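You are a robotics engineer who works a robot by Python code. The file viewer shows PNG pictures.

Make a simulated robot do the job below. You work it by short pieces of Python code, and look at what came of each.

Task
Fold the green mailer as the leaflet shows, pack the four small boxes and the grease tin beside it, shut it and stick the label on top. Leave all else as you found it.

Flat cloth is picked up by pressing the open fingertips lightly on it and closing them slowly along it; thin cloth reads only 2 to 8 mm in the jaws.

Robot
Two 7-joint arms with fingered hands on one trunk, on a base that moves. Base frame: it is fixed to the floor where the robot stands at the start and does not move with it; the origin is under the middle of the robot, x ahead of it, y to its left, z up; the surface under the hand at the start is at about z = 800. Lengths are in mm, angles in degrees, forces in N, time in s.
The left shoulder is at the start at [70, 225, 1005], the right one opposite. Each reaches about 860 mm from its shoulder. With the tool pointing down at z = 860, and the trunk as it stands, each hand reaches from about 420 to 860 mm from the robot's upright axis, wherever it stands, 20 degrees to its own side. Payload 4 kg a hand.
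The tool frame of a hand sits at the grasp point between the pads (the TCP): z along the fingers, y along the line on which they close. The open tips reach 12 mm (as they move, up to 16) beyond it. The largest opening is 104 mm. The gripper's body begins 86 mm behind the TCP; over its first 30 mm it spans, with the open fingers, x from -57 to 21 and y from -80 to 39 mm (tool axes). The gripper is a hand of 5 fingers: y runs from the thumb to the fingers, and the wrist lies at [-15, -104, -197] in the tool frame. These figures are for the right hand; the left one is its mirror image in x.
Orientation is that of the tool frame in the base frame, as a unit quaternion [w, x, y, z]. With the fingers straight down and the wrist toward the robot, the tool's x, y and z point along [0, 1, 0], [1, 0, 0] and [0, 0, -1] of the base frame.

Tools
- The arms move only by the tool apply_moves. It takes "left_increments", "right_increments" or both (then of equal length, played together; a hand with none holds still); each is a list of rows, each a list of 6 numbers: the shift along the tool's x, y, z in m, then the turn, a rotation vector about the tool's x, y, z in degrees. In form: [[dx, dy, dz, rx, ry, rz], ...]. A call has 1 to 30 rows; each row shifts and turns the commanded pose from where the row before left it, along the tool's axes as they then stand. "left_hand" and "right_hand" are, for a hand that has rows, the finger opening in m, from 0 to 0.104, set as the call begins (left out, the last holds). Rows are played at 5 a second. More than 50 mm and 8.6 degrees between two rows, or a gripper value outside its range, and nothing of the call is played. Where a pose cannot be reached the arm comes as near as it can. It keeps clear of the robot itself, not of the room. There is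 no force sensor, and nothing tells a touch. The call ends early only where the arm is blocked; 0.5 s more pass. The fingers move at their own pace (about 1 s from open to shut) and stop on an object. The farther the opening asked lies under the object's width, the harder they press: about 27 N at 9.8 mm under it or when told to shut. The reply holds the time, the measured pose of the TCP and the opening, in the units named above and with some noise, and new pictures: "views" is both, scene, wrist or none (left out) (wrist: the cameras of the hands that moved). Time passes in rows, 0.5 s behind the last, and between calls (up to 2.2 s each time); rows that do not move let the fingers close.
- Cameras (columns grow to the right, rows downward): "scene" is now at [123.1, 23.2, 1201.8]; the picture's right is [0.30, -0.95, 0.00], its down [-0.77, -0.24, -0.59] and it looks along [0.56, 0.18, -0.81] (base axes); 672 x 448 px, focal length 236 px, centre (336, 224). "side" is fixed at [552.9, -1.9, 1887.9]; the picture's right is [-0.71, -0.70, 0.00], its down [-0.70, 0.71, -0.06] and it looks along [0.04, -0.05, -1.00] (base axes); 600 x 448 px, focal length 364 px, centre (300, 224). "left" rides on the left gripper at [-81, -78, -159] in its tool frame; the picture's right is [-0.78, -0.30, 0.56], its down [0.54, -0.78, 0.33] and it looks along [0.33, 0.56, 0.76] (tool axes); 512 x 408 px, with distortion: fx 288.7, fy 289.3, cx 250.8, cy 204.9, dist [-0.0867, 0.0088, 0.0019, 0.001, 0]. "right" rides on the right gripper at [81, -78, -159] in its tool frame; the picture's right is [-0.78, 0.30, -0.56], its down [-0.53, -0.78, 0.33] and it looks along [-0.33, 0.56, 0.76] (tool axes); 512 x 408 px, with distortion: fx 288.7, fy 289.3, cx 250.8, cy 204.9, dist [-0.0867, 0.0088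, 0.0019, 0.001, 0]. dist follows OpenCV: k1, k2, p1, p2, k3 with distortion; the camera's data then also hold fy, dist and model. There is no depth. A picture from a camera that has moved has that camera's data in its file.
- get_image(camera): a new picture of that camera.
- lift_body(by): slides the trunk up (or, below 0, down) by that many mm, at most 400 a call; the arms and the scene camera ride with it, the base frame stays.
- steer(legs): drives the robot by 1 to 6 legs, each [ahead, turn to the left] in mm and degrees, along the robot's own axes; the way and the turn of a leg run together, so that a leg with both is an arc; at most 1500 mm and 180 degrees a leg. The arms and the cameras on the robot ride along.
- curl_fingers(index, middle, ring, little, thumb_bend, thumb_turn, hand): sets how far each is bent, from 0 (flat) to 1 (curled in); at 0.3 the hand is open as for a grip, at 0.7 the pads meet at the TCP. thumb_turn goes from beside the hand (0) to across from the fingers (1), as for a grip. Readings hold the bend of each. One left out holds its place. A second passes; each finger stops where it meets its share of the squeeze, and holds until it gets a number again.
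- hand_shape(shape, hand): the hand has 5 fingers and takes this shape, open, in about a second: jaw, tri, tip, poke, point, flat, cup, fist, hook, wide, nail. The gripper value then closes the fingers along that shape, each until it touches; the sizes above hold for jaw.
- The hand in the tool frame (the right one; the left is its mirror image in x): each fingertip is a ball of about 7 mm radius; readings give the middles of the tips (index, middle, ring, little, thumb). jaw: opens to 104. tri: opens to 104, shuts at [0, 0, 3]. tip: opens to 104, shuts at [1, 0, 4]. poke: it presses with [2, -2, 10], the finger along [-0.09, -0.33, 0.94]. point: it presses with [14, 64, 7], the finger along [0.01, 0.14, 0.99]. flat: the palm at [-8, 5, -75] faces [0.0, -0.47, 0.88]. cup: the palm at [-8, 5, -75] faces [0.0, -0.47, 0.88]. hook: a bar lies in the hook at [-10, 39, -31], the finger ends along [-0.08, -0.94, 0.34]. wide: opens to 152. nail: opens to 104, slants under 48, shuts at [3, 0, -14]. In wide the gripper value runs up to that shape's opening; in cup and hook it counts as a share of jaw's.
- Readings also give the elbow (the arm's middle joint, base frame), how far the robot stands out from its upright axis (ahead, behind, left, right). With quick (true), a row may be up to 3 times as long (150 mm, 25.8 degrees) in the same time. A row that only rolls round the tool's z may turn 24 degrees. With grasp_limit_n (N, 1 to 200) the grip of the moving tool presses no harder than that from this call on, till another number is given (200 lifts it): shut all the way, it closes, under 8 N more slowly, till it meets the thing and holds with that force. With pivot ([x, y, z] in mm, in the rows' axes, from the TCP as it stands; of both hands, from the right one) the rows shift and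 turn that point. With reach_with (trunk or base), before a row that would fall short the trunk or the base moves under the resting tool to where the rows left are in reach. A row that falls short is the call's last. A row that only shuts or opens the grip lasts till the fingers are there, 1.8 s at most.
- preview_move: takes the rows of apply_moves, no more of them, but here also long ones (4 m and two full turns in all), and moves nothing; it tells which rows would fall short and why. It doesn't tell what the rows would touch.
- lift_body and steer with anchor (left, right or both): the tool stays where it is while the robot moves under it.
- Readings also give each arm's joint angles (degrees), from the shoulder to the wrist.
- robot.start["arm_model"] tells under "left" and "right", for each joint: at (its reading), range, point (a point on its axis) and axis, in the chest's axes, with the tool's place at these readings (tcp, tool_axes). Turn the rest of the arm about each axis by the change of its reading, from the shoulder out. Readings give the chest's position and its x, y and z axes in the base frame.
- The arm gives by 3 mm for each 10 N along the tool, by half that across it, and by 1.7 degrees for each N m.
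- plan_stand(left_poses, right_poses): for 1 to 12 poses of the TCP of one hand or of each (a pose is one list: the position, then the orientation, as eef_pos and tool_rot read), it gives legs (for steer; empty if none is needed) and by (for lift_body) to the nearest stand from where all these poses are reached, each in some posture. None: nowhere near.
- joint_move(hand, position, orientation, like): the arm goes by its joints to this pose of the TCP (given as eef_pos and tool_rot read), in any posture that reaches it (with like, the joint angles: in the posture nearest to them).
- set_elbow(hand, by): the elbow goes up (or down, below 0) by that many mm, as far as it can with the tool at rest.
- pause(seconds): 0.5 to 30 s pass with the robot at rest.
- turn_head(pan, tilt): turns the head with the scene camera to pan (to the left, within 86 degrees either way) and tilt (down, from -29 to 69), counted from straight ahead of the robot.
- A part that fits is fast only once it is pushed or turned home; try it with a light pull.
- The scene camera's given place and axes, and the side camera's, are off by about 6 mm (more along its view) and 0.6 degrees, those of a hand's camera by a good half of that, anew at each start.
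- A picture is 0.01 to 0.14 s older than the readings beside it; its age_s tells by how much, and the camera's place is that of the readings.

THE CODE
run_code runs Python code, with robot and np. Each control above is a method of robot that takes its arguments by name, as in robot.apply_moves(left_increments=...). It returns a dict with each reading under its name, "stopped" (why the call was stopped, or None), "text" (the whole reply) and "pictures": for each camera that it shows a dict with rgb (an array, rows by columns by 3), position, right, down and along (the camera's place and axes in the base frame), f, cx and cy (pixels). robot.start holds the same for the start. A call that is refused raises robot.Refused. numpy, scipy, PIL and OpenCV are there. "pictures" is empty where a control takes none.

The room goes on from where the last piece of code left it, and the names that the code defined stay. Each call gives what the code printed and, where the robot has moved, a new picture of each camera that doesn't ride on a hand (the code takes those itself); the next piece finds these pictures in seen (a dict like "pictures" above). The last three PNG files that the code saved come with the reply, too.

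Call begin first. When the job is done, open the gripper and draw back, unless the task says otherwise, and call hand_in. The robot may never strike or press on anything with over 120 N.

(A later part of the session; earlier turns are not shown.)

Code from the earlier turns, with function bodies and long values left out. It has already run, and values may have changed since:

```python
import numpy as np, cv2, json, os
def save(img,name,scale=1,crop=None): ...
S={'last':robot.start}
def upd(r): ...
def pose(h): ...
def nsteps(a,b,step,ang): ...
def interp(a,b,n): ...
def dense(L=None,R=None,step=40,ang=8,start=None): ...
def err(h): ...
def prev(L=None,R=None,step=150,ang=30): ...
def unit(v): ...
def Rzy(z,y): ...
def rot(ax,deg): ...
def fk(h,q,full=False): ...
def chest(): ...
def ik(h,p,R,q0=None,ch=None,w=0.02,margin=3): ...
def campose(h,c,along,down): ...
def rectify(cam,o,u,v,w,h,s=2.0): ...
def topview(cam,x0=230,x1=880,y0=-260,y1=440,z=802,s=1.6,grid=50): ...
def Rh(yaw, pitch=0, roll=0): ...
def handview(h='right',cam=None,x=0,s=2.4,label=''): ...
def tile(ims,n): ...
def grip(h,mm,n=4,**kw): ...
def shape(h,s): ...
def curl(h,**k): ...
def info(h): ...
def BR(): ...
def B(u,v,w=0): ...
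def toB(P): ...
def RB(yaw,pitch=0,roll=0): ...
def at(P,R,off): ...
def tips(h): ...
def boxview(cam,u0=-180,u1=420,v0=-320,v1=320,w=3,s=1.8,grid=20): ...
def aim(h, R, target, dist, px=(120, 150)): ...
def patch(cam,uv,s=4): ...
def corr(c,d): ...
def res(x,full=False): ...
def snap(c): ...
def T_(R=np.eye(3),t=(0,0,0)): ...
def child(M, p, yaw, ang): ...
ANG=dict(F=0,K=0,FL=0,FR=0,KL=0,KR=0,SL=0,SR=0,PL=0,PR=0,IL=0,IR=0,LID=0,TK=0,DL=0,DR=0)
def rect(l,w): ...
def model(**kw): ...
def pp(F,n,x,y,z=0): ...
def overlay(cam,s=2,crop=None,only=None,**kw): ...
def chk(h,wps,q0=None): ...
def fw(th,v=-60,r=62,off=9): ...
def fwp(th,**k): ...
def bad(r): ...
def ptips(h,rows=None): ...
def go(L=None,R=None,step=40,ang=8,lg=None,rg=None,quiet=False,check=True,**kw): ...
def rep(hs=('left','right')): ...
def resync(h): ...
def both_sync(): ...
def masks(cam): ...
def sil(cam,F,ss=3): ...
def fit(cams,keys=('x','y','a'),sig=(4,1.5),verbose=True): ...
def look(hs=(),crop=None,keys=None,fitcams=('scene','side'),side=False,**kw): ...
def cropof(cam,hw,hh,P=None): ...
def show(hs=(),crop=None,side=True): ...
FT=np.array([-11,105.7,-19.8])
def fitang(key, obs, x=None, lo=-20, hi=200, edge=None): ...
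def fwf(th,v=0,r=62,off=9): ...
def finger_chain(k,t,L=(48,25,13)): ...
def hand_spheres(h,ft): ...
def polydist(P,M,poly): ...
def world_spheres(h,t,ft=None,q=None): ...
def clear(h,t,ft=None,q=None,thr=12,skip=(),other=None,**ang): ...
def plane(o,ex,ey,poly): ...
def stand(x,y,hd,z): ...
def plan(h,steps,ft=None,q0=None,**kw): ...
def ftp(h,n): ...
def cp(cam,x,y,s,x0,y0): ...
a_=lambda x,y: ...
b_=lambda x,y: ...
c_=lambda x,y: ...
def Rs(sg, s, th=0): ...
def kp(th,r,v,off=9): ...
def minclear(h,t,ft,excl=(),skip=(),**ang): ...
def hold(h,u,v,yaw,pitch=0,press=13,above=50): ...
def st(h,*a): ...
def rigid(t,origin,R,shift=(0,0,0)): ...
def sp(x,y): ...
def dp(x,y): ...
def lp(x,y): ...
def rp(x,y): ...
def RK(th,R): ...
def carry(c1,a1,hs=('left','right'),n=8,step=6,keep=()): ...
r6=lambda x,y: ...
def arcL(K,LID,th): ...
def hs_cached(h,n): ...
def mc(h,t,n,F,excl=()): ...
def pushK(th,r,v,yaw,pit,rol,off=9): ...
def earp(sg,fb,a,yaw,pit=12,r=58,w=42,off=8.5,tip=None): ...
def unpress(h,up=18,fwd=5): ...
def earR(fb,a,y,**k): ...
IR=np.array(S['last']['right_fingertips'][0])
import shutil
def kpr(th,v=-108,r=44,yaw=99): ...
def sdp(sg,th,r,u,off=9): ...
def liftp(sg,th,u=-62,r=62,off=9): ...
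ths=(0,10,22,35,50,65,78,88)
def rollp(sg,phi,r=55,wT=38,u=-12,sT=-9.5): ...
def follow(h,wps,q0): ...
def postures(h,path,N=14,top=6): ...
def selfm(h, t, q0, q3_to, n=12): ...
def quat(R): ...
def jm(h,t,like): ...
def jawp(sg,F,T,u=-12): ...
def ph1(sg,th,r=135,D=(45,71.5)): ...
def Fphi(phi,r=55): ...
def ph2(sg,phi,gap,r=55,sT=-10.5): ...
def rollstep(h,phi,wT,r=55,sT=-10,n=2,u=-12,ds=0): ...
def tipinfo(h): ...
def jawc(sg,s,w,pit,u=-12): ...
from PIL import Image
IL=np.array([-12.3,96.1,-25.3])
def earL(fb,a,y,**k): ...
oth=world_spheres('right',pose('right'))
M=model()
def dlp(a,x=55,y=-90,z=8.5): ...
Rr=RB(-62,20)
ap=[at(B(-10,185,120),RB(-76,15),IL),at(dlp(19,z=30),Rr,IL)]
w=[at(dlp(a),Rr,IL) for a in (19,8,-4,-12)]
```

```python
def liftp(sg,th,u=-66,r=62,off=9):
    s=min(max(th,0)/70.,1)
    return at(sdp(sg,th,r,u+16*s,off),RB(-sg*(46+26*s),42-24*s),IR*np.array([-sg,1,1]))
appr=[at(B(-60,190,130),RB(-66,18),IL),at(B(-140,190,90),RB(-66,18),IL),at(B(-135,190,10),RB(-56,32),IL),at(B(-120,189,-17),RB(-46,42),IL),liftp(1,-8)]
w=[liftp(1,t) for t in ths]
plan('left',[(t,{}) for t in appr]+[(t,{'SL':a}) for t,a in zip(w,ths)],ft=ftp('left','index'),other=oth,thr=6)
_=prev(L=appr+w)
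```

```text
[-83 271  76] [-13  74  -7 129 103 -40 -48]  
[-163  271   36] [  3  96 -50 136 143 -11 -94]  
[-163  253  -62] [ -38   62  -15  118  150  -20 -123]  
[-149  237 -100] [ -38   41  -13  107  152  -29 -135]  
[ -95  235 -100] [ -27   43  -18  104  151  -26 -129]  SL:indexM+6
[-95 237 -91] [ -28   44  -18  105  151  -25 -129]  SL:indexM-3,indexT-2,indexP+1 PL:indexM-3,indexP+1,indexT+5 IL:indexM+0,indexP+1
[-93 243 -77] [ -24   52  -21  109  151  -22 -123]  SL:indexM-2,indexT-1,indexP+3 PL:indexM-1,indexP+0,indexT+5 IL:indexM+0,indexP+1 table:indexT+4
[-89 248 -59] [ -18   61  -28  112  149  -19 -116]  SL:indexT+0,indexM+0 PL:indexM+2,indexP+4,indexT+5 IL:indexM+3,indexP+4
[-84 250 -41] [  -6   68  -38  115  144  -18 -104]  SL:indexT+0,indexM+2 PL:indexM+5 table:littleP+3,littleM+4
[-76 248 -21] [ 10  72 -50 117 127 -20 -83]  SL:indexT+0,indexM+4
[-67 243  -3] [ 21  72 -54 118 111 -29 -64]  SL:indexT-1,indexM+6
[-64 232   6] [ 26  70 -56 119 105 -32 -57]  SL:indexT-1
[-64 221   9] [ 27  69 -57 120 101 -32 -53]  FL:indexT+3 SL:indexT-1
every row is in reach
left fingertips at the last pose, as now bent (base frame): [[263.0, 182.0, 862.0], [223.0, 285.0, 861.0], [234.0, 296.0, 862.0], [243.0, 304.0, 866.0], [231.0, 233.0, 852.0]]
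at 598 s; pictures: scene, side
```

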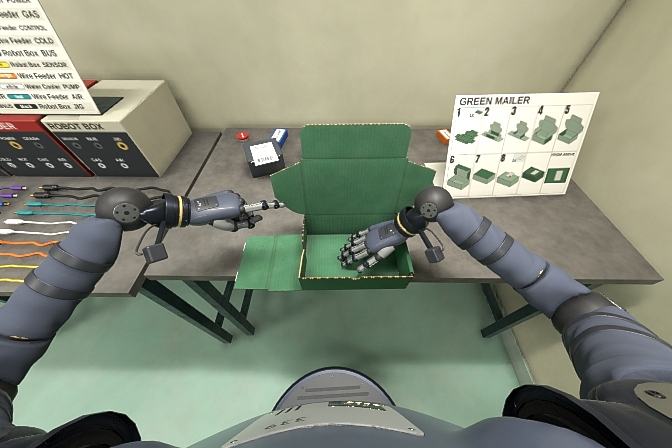

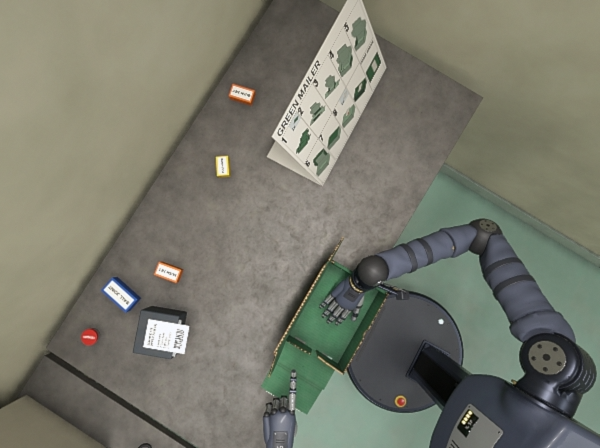

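```python
def liftp(sg,th,u=-68,r=62,off=9):
    s=min(max(th-25,0)/55.,1); s2=min(max(th,0)/70.,1)
    return at(sdp(sg,th,r,u+18*s,off),RB(-sg*(44+28*s),42-24*s2),IR*np.array([-sg,1,1]))
appr[-2]=at(B(-120,189,-17),RB(-44,42),IL); appr[-1]=liftp(1,-8)
w=[liftp(1,t) for t in ths]
go(L=appr[0],step=30)
r=upd(robot.set_elbow(hand='left',by=-130)); rep(('left',))
plan('left',[(t,{}) for t in appr[1:]]+[(t,{'SL':a}) for t,a in zip(w,ths)],ft=ftp('left','index'),other=oth,thr=8)
go(L=appr[1:4],step=30); go(L=appr[4],step=15); st('left')
look(hs=('left',))
```

```text
left B [-83.5 270.   77.5] err [-0.7 -1.4  1.3] 0.3 gap 45.5 q [-15  65   0 129  97 -49 -45]
left B [-84.3 271.4  75.7] err [-1.6  0.1 -0.5] 0.2 gap 45.5 q [ -9  33  14 129  83 -83 -45]
[-163  271   36] [-29  26  22 136  83 -82 -57]  
[-163  253  -62] [-35   9  21 118  88 -71 -86]  
[-151  236 -100] [ -35   -3   22  108   96  -67 -103]  
[ -99  234 -100] [-28  -1  20 104  92 -64 -98]  SL:indexM+6,indexT+7,indexP+7 PL:indexM+7
[-99 236 -91] [-28  -1  20 106  91 -64 -96]  SL:indexM-3,indexT-2,indexP+2 PL:indexM-2,indexP+3,indexT+5 IL:indexM+2,indexP+4
[-102  240  -77] [-29   0  20 112  87 -64 -90]  SL:indexM-2,indexT-1,indexP+3 PL:indexM+0,indexP+4,indexT+5 IL:indexM+3,indexP+5
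[-106  242  -59] [-30   1  20 118  80 -64 -81]  SL:indexM-1,indexT+0,indexP+6 PL:indexM+2,indexT+6,indexP+6 IL:indexM+5,indexP+7
[-102  244  -41] [-27   6  18 121  76 -68 -72]  SL:indexT+0,indexM+1 PL:indexM+4,indexT+6,indexP+8 IL:indexM+6,indexP+8
[-92 244 -21] [-21  12  16 123  73 -76 -64]  SL:indexT+0,indexM+3 PL:indexM+7,indexT+8
[-79 241  -3] [-13  18  11 122  71 -83 -59]  SL:indexT-1,indexM+6
[-66 232   6] [ -6  20   7 120  72 -88 -58]  SL:indexT-1,indexM+8
[-64 221   9] [ -5  19   5 120  71 -88 -57]  FL:indexT+3 SL:indexT-1
left B [-148.8  237.  -100.8] err [ 1.9  1.3 -0.7] 0.1 gap 45.5 q [ -38    6   15  108  103  -57 -104]
left B [ -98.2  235.4 -100.5] err [ 0.4  1.6 -0.8] 0.2 gap 45.5 q [ -31   14    8  105  105  -48 -100]
[ 0.4  1.6 -0.8] 0.2 [[-66.8, 189.3, -17.9], [-103.0, 224.2, -50.6]] [-11.5, 36.5, -34.3]
at 604 s; pictures: scene, side, a.png, b.png
```

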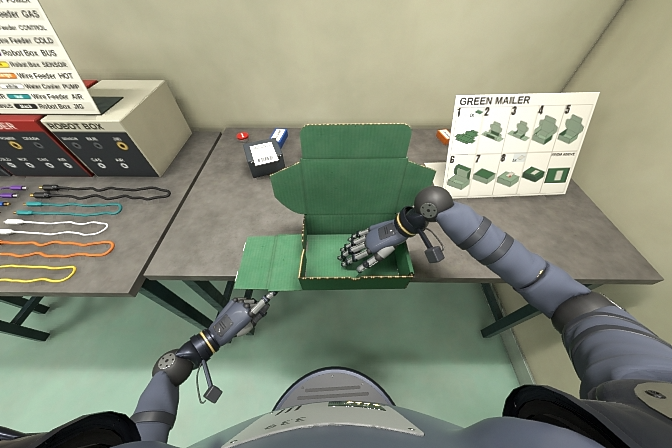

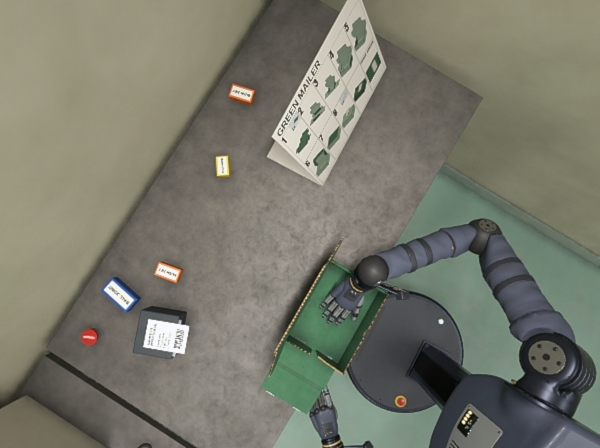

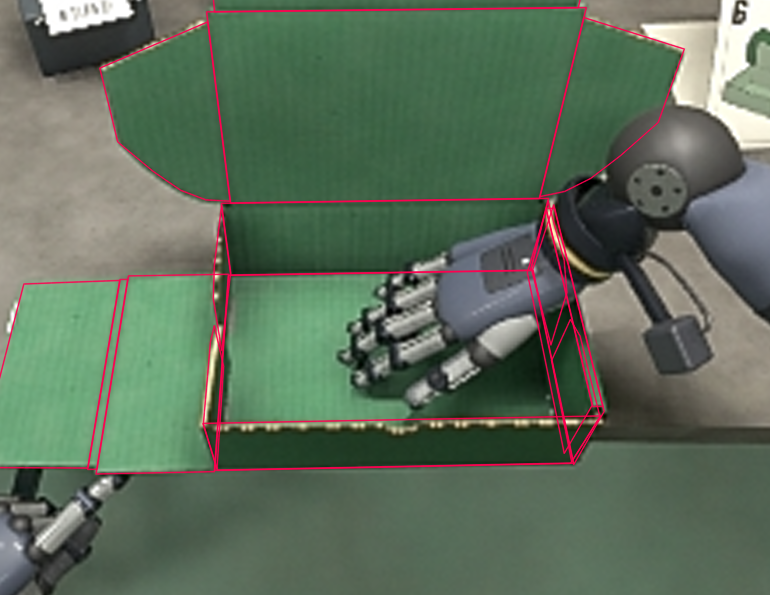

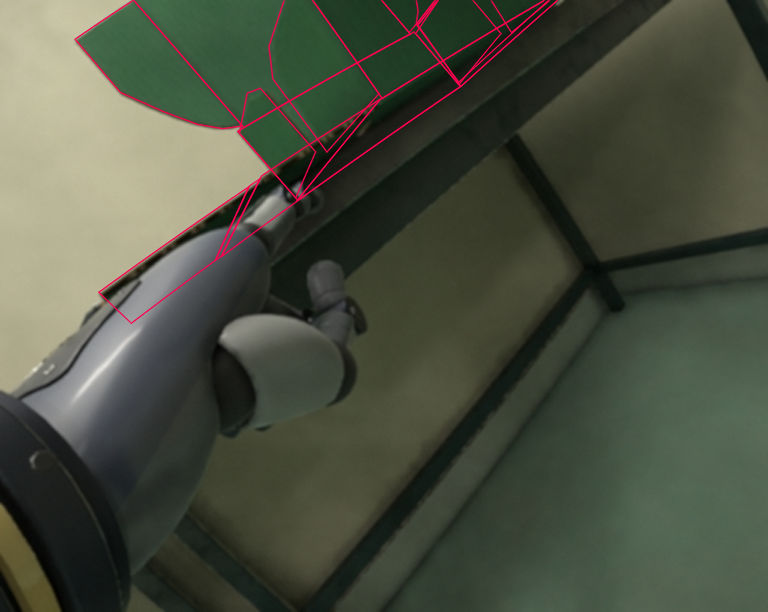

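```python
go(L=w[:6],step=8,ang=4)
st('left'); st('right')
look(hs=('left',),SL=63)
```

```text
left B [-79.6 239.8  -4.1] err [-0.3 -0.8 -1.2] 0.1 gap 47.7 q [-15  41  -2 123  81 -60 -52]
[-0.3 -0.8 -1.2] 0.1 [[-51.7, 159.9, 54.6], [-80.1, 214.3, 40.6]] [-11.5, 36.5, -34.3]
[0.8 4.2 8.4] 3.3 [[-18.7, 21.0, 14.5], [-48.6, -16.8, 41.5]] [41.2, 55.4, -47.0]
at 609 s; pictures: scene, side, a.png, b.png
```

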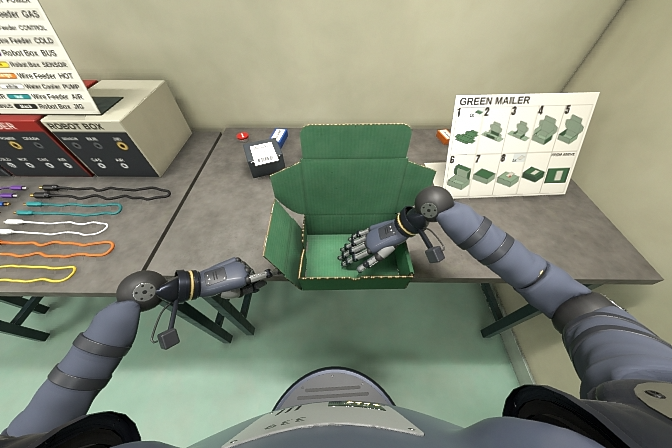

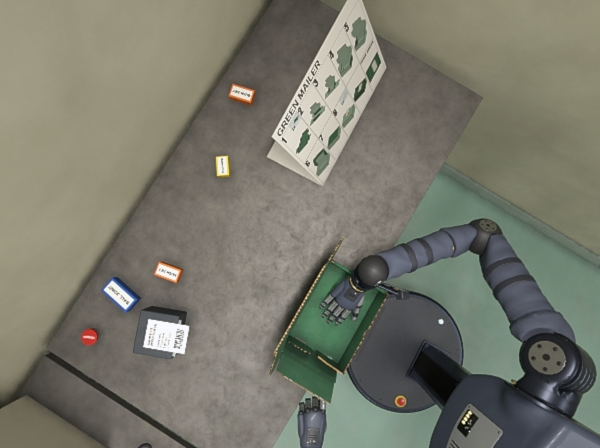

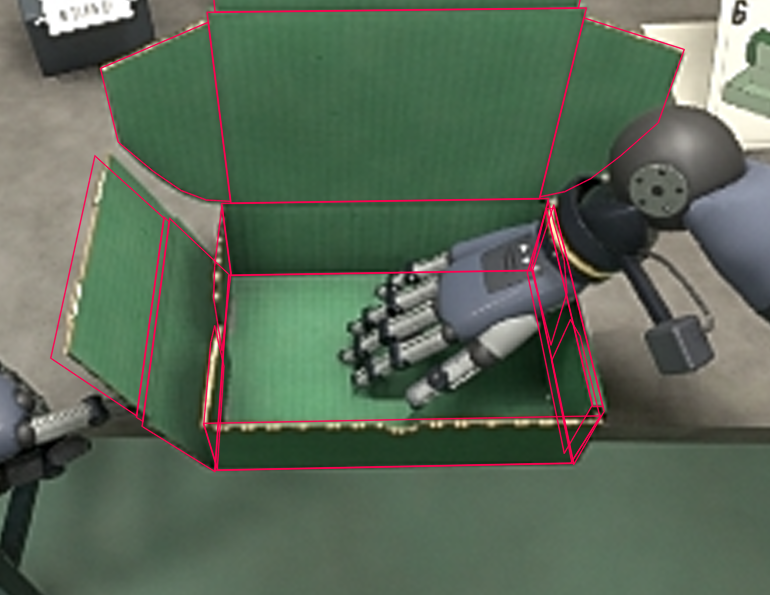

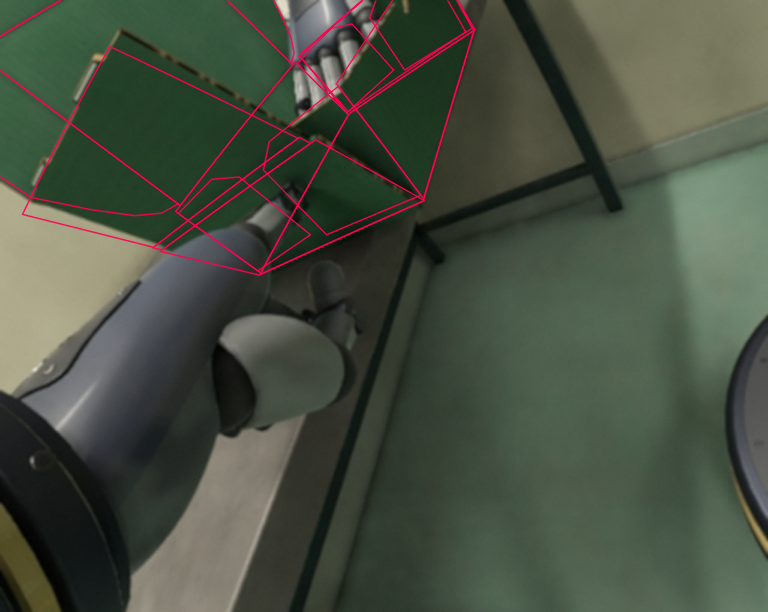

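```python
go(L=w[6:]+[liftp(1,89.5)],step=6,ang=4); st('left')
look(hs=('left',),SL=89); shutil.copy('a.png','c.png')
go(L=[liftp(1,75),liftp(1,60),liftp(1,48),at(B(-72,235,50),RB(-66,24),IL),at(B(-70,275,95),RB(-76,28),IL)],step=12,ang=5)
r=shape('left','jaw'); grip('left',70); info('left'); J70L=np.array(S['last']['left_fingertips'])
look(hs=('left',),keys=('x','y','a','SL'),SL=55)
```

```text
left B [-64.6 221.2   9.2] err [-0.4  1.4  0.1] 0.3 gap 46.4 q [ -4  41  -9 120  82 -66 -52]
[-0.4  1.4  0.1] 0.3 [[-42.1, 141.0, 62.5], [-68.1, 194.9, 53.2]] [-11.5, 36.5, -34.3]
left B [-75.7 348.9  27.2] err [ 0.1  0.2 -0.3] 0.2 gap 45.8 q [-13  49  10 104 113 -77 -80]
jaw 71.8 [0.43, 0.43, 0.43, 0.43, 0.42, 0.99] [[-6.0, 41.3, 4.5], [11.0, 41.6, 3.9], [28.1, 42.9, 0.0], [42.3, 44.9, -13.1], [0.1, -42.3, 3.0]]
fit {'x': 345.0, 'y': 59.4, 'a': 14.8, 'SL': 52.3}
at 618 s; pictures: scene, side, c.png, a.png, b.png
```

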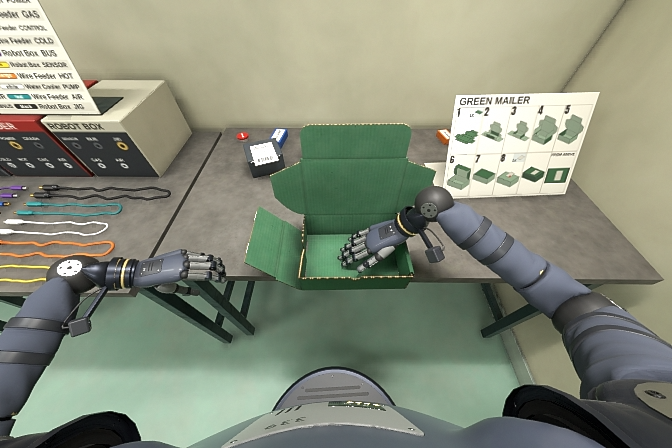

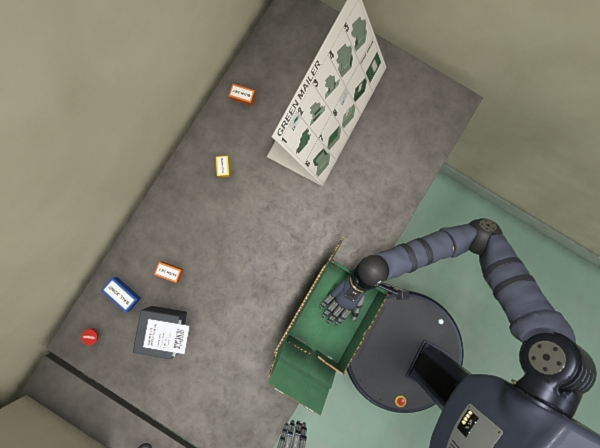

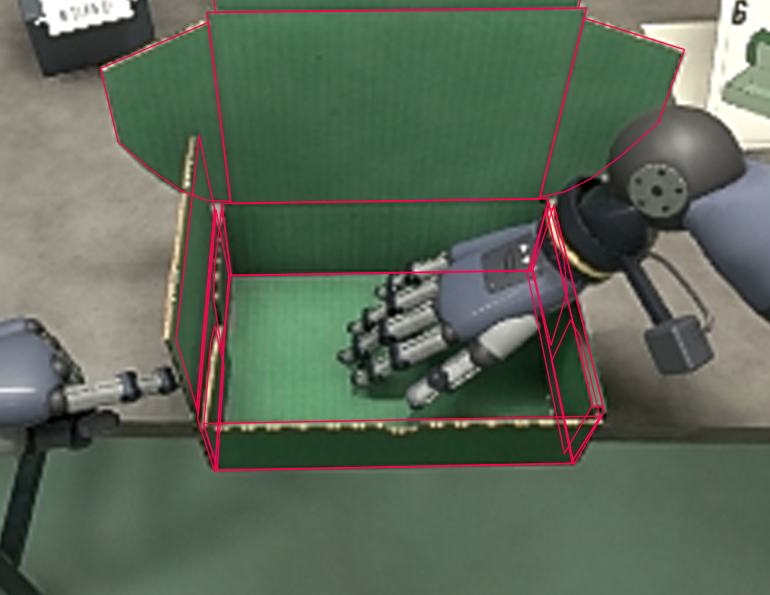

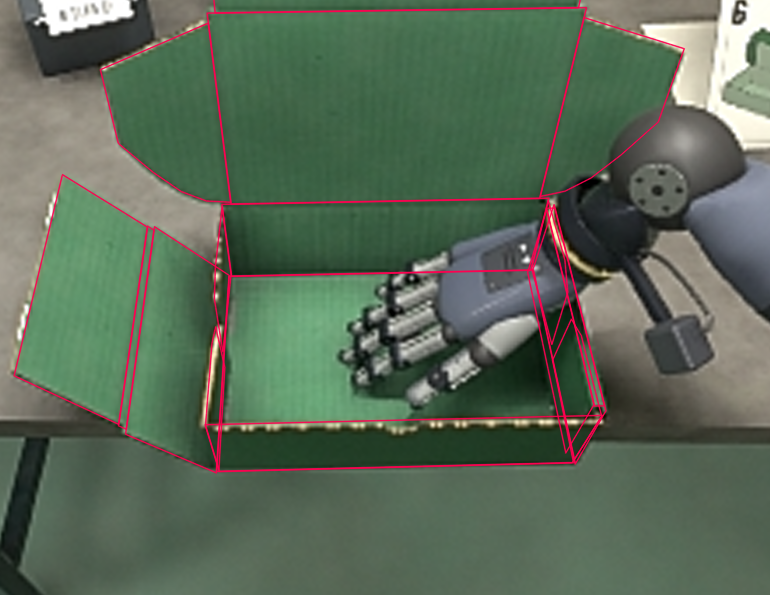

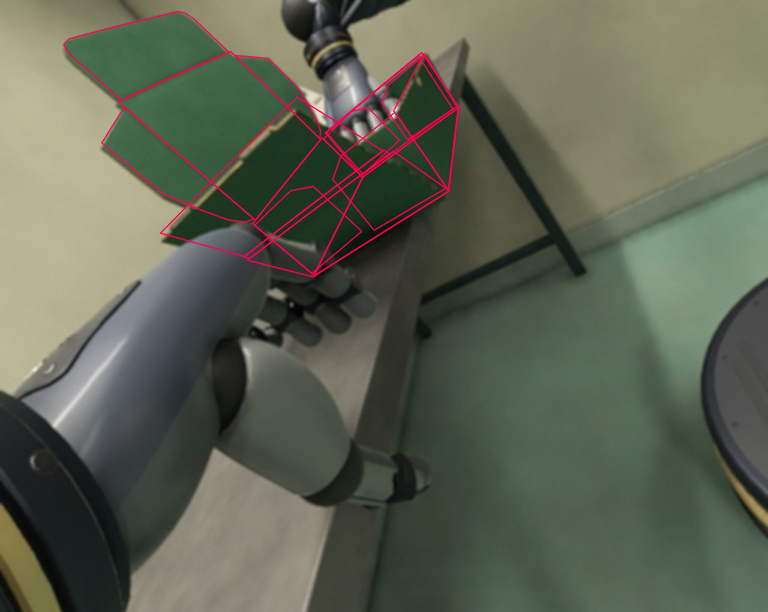

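```python
ap=[at(B(-50,300,128),RB(-84,45),J70L[1]),ph1(1,41,r=152)]
p1=[ph1(1,46,r=140)]+[ph1(1,t) for t in (60,75,90)]+[jawp(1,Fphi(22),Fphi(22)-np.array([45,71.5]))]
p2=[ph2(1,p,70) for p in (45,58,70,82,92)]
A=[{}]*2+[{'SL':t} for t in (52,60,75,90)]+[{'SL':90,'PL':p/2,'IL':p/2} for p in (22,45,58,70,82,92)]
plan('left',list(zip(ap+p1+p2,A)),ft=J70L,other=world_spheres('right',pose('right')),thr=14)
go(L=ap,step=25); print(S['last']['left_elbow'])
go(L=p1,step=8,ang=4)
st('left'); st('right')
look(hs=('right','left'),SL=90,PL=11,IL=11)
```

```text
[-64 331 101] [ -4  45  10  99 128 -87 -80]  
[-12 273  61] [ 12  32  -3  79 126 -95 -89]  
[-12 256  62] [ 11  30  -3  81 125 -93 -88]  IL:ringM+12,ringT+12
[-12 227  80] [ 11  29  -4  87 124 -89 -84]  IL:ringM-1,ringT+0,indexT+0
[-12 195  95] [ 11  27  -6  91 122 -85 -81]  IL:indexT+0,middleT+0,ringT+2
[-12 161 102] [ 12  25  -9  95 120 -81 -78]  IL:indexT-1,middleT+0,ringT+2
[-12 138 111] [ 12  23 -10  97 118 -78 -76]  IL:indexT-1,middleT-1,ringT+3
[-12 117 101] [ 12  22 -13  97 115 -76 -76]  FL:thumbT+4 SL:thumbT+2 PL:thumbT+13 IL:indexT-1,middleT-1,ringT+3
[-12 112  97] [ 15  24 -16 101 108 -74 -70]  FL:thumbT+4 SL:thumbT+2 IL:indexT-1,middleT-1,ringT+3
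[-12 108  91] [ 17  26 -19 103 102 -73 -65]  FL:thumbT+4 SL:thumbT+2 IL:indexT-1,middleT-1,ringT+3
[-12 106  83] [ 19  27 -22 105  97 -73 -61]  FL:thumbT+4 SL:thumbT+2 IL:indexT-2,middleT-1,ringT+3
[-12 104  75] [ 20  27 -23 105  94 -73 -60]  FL:thumbT+4 SL:thumbT+2 IL:indexT-2,middleT-1,ringT+3
left B [-10.5 273.4  59.8] err [ 1.5  0.9 -0.8] 0.2 gap 71.8 q [ 12  32  -4  78 127 -95 -89]
[-64.8, 426.6, 892.5]
left B [-12.5 140.1 110. ] err [-0.5  1.9 -0.6] 0.3 gap 71.7 q [ 13  25 -12  97 120 -76 -77]
[-0.5  1.9 -0.6] 0.3 [[-19.1, 114.2, 144.8], [-12.4, 160.0, 72.5]] [0.1, -42.3, 3.0]
[2.5 4.5 8. ] 3.0 [[-16.9, 22.3, 13.7], [-46.9, -15.4, 40.9]] [41.2, 55.4, -47.0]
at 624 s; pictures: scene, side, a.png, b.png
```

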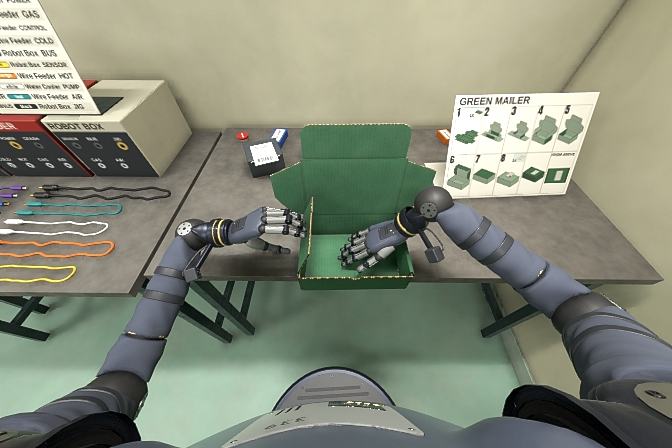

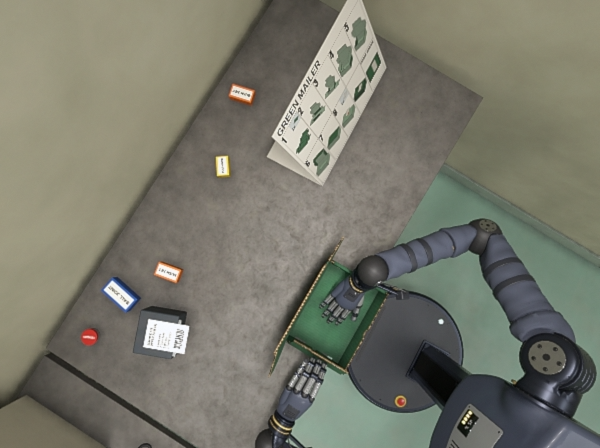

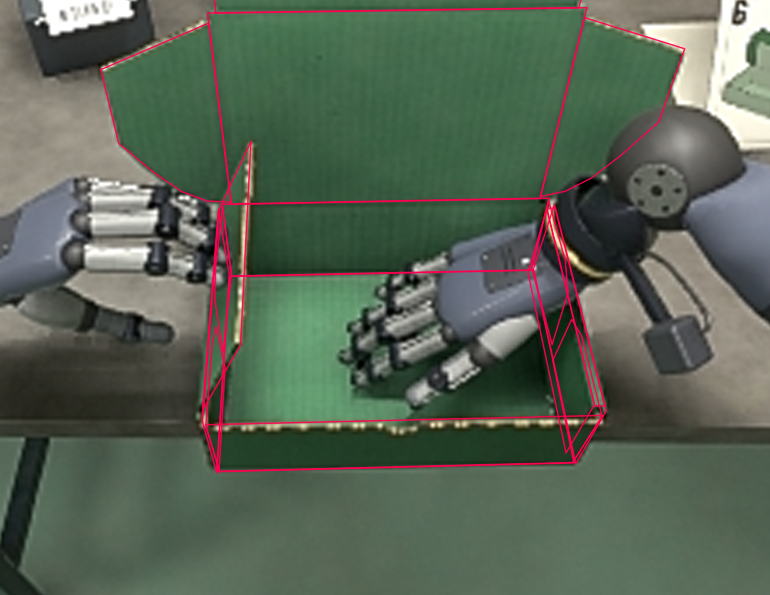

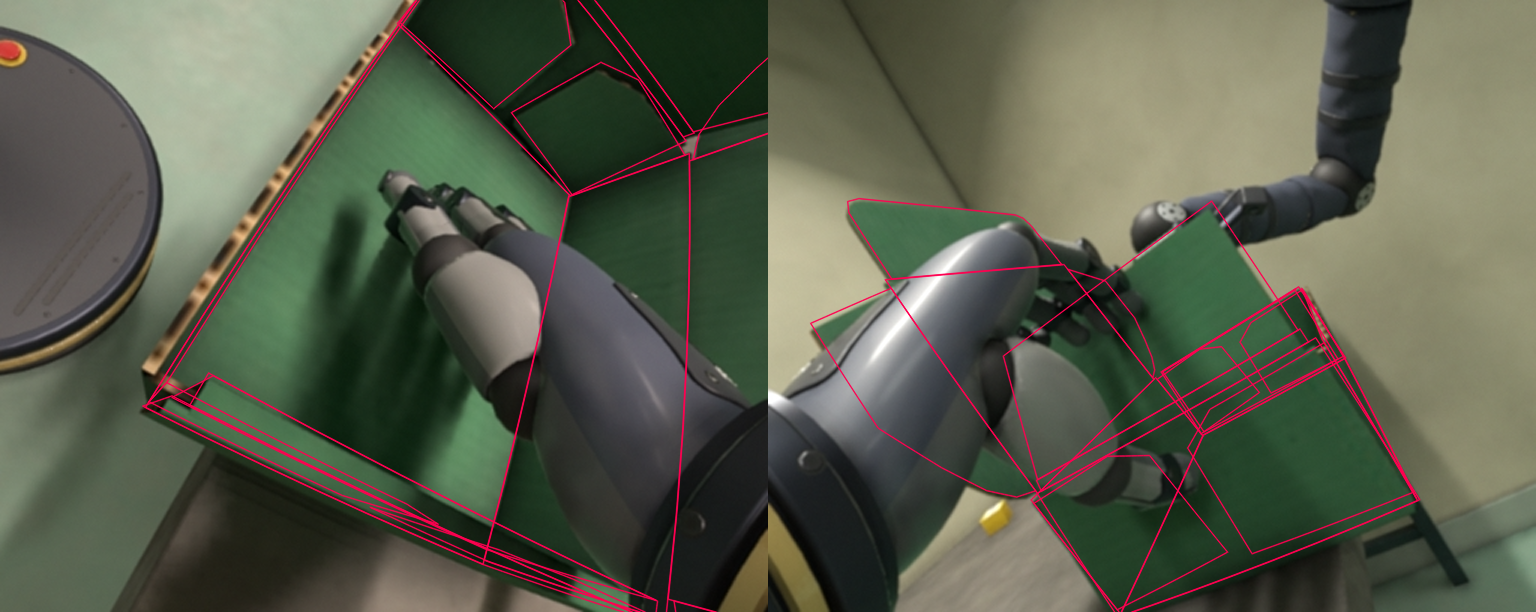

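```python
go(L=p2,step=6,ang=3,quiet=True)
for phi,wT,r_ in ((104,48,56),(115,46,57),(126,44,57),(135,42,56),(143,40,55),(151,39,53),(158,38,51)):
    rollstep('left',phi,wT,r=r_)
st('right')
look(hs=('right',),SL=90,PL=79,IL=79)
```

```text
104 gap 64.8 60.0 F [61.4 82.4] idx 56.2 81.4 mid 58.1 82.4 th -9.9 51.3 [1.6 2.3 1.3] 0.2
115 gap 60.3 60.3 F [60.6 70.8] idx 59.9 71.9 mid 62.1 71.8 th -9.9 48.0 [-0.2  0.5  1.2] 0.4
126 gap 54.1 52.5 F [56.7 60.1] idx 57.2 60.2 mid 57.6 60.1 th -8.7 45.5 [-0.6  0.2  0.9] 0.2
135 gap 47.8 46.8 F [51.4 52.7] idx 51.2 51.5 mid 50.6 52.8 th -9.0 42.7 [ 0.9  0.8 -0.1] 0.2
143 gap 41.8 44.0 F [45.8 47.1] idx 45.2 48.1 mid 45.8 49.1 th -10.3 41.1 [-0.5  1.6  0.7] 0.1
151 gap 34.8 35.4 F [39.2 43.2] idx 39.1 44.5 mid 39.3 44.6 th -7.9 42.3 [1.7 0.5 1.9] 0.4
158 gap 28.7 27.5 F [33.1 41. ] idx 29.8 41.6 mid 32.0 41.8 th -8.8 39.8 [-0.3  1.5  1.1] 0.3
[2.5 3.9 8.4] 3.2 [[-16.6, 21.7, 14.2], [-46.8, -15.9, 41.3]] [41.2, 55.4, -47.0]
at 634 s; pictures: scene, side, a.png, b.png
```

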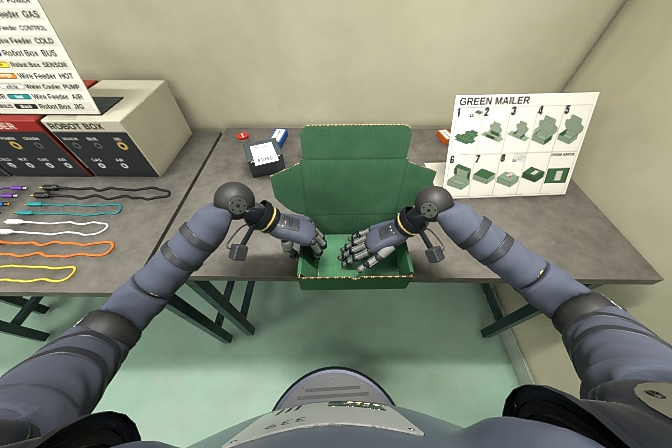

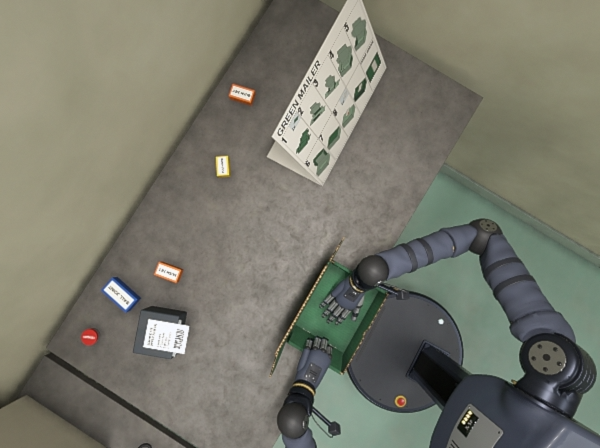

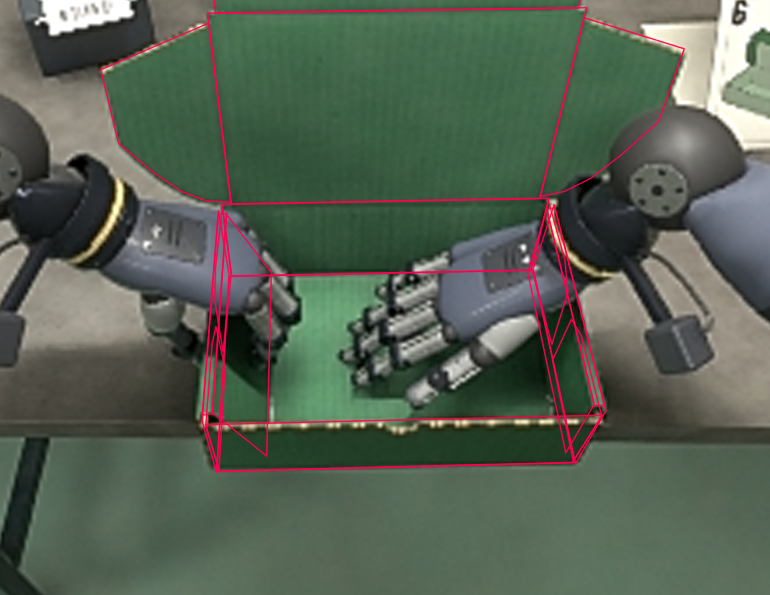

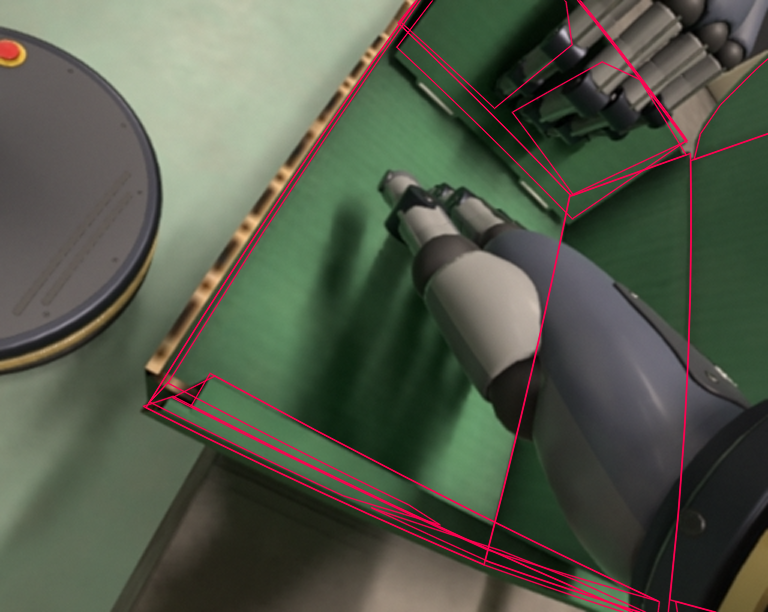

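```python
for s,w_,pit,g in ((8.5,40.5,3,21),(6.5,41,6,15),(4.5,41.5,8,9),(3,41.5,9,3)):
    go(L=jawc(1,s,w_,pit),lg=g,step=2,ang=2,quiet=True); tipinfo('left')
grip('left',3,2); tipinfo('left')
c1=snap('right'); save(c1['rgb'],'c.png',5,(250,0,490,190))
```

```text
23.1 idx 21.8 42.3 mid 23.1 42.7 th -10.0 40.9 [1.3 3.1 0.1] 0.1
19.0 idx 23.4 42.6 mid 23.5 44.0 th -8.7 40.8 [-0.  -0.2  0.3] 0.2
15.5 idx 17.0 42.7 mid 17.9 44.7 th -10.1 41.9 [0.7 1.6 0. ] 0.4
13.0 idx 14.7 44.7 mid 15.3 44.5 th -10.0 42.2 [0.2 1.2 1. ] 0.2
11.2 idx 11.6 43.6 mid 12.8 44.7 th -9.9 41.6 [0.5 1.8 0. ] 0.2
at 640 s; pictures: scene, side, c.png
```

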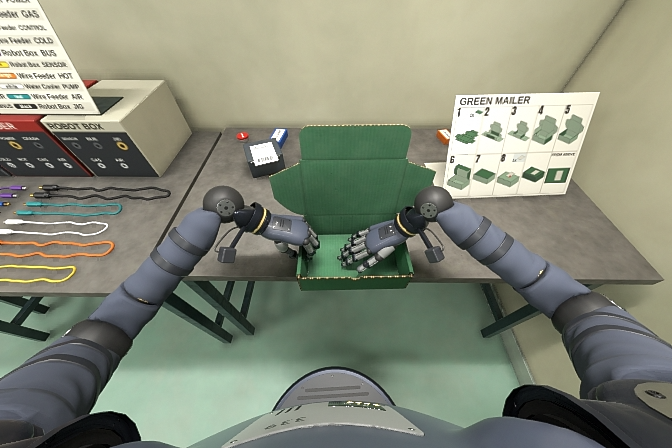

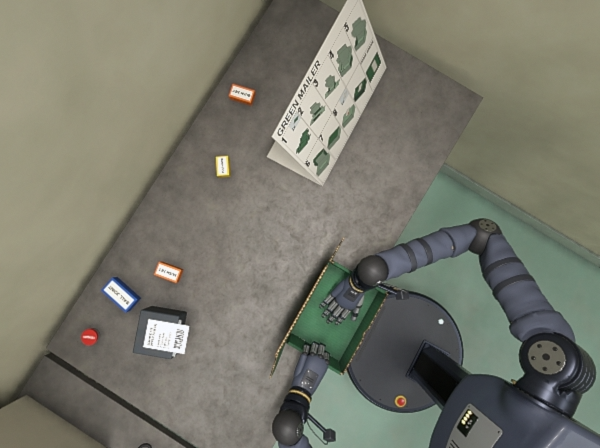

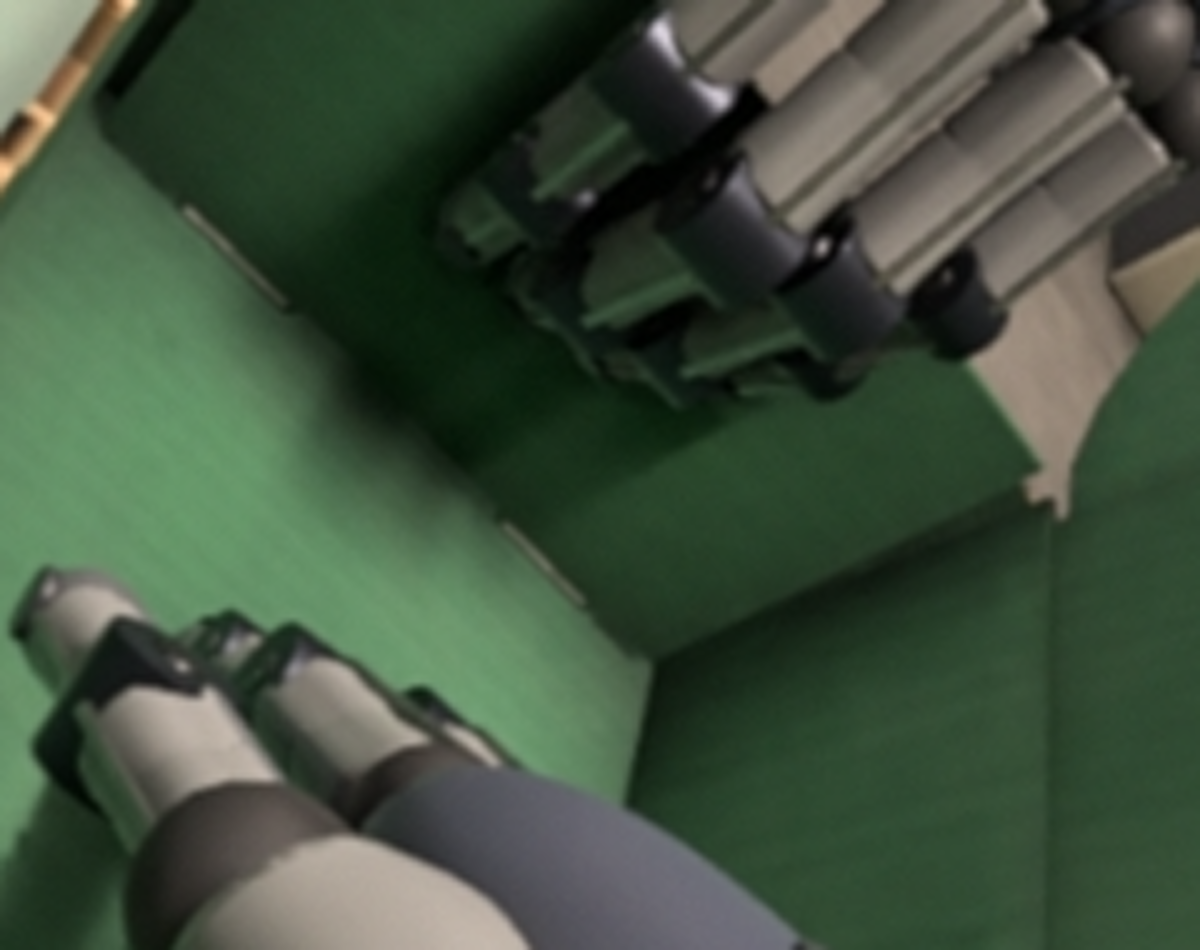

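```python
go(L=jawc(1,0.5,41.8,10),lg=0,step=2,ang=2,quiet=True); grip('left',0,3); tipinfo('left')
c1=snap('right'); save(c1['rgb'],'c.png',5,(250,0,490,190))
```

```text
8.6 idx 9.0 44.8 mid 10.8 46.3 th -9.5 42.9 [-0.2  0.7  1. ] 0.5
at 642 s; pictures: scene, side, c.png
```

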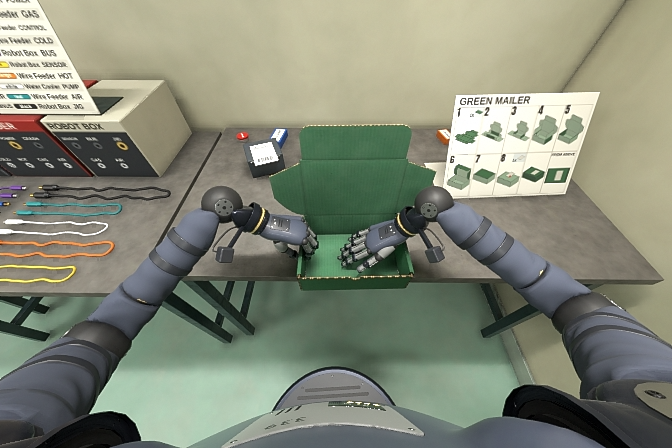

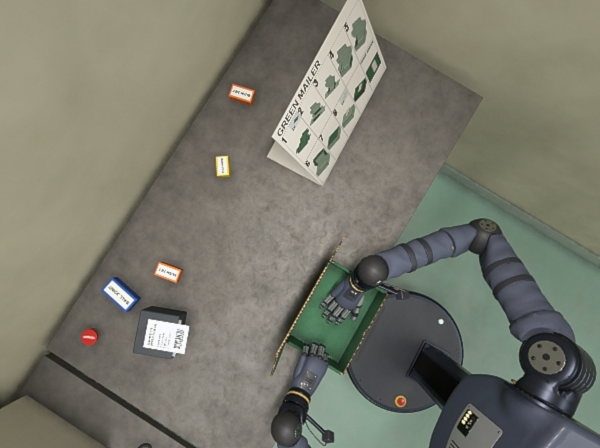

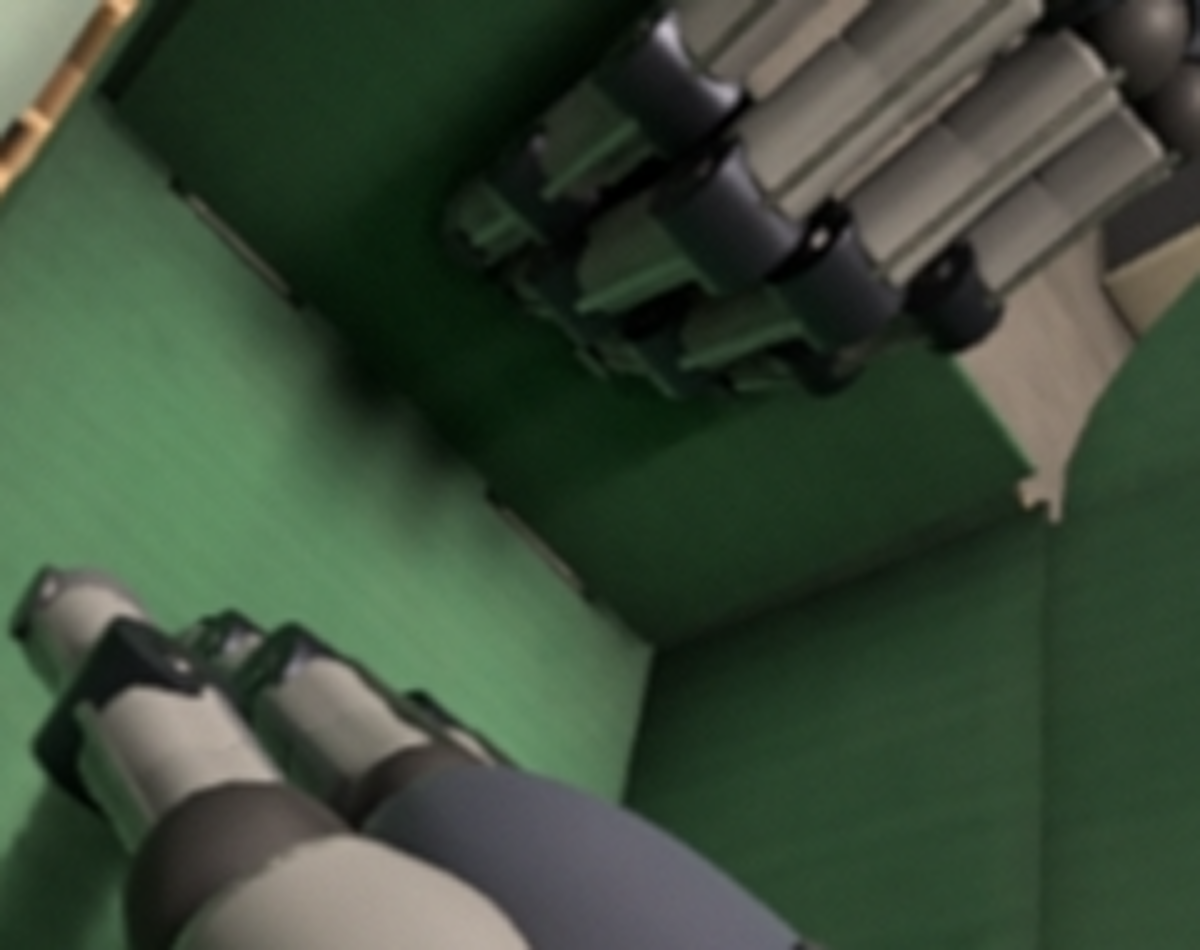

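```python
go(L=jawc(1,0.5,39,-4),step=2,ang=2,quiet=True); tipinfo('left')
c1=snap('right')
grip('left',16,3); tipinfo('left')
grip('left',32,3); tipinfo('left')
c2=snap('right')
a=[np.array(Image.fromarray(c['rgb'][0:170,255:485]).resize((920,680),Image.BICUBIC)) for c in (c1,c2)]
Image.fromarray(np.hstack(a)).save('c.png')
```

```text
8.6 idx 9.7 42.0 mid 11.0 44.3 th -8.4 45.1 [-0.4 -0.   3.8] 0.3
15.8 idx 12.7 38.7 mid 11.0 41.1 th -15.5 40.8 [0.1 0.7 0.6] 0.1
32.3 idx 22.5 38.2 mid 22.1 37.0 th -24.5 41.9 [0.2 1.1 0.4] 0.1
at 647 s; pictures: scene, side, c.png
```

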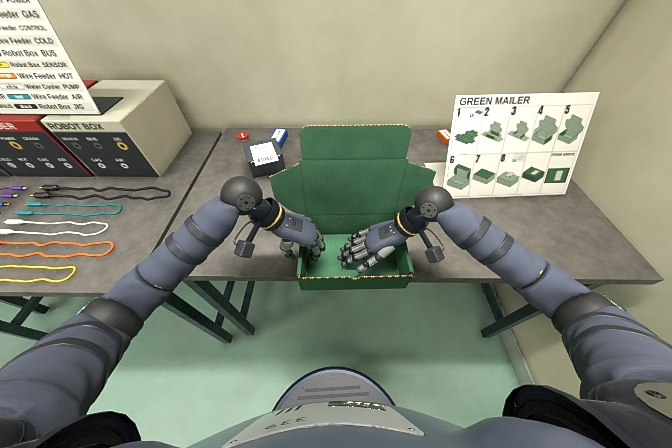

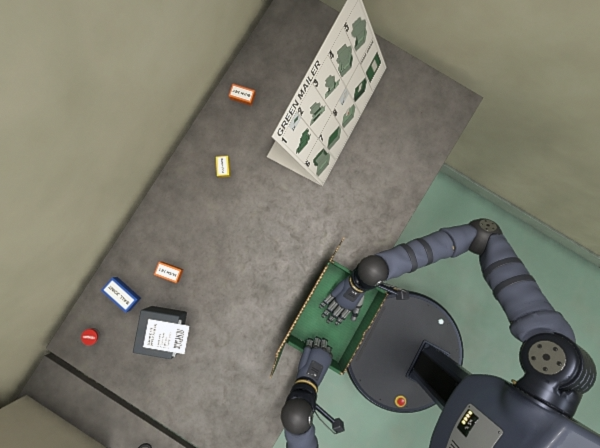

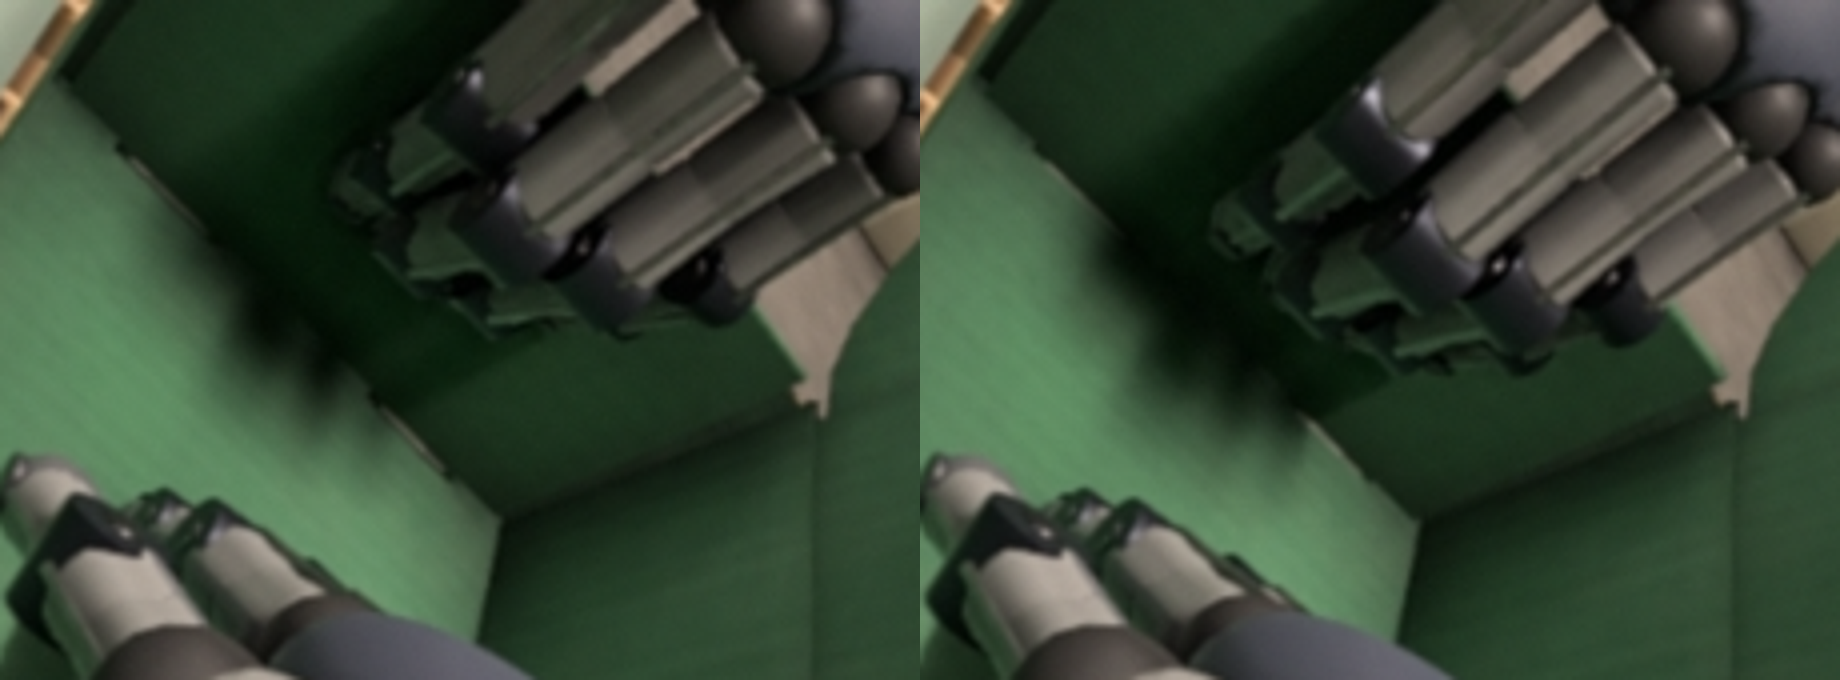

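```python
ANG.update(SL=90,PL=90,IL=90,FL=90,KL=90)
go(L=jawc(1,1,42,0),step=3,quiet=True); grip('left',2,4)
unpress('right')
go(R=[at(B(4,10,95),RB(90,-8),FT),(B(-12,-124,125),RB(90,0))],step=25)
shape('right','jaw'); grip('right',36,3)
look(keys=('x','y','a','K','LID'))
print(clear('right',jawc(-1,3,45,0),ft=np.array(S['last']['right_fingertips']),thr=15))
```

```text
right B [ -11.2 -123.4  127. ] err [0.8 0.6 2. ] 0.4 gap 0.0 q [ 38  51 -30 116  93 -87 -41]
fit {'x': 353.6, 'y': 65.2, 'a': 18.7, 'K': 84.2, 'LID': 1.7}
SR:thumbT+14 IR:indexT+12,middleT+13,ringT+14
at 656 s; pictures: scene, side, a.png
```

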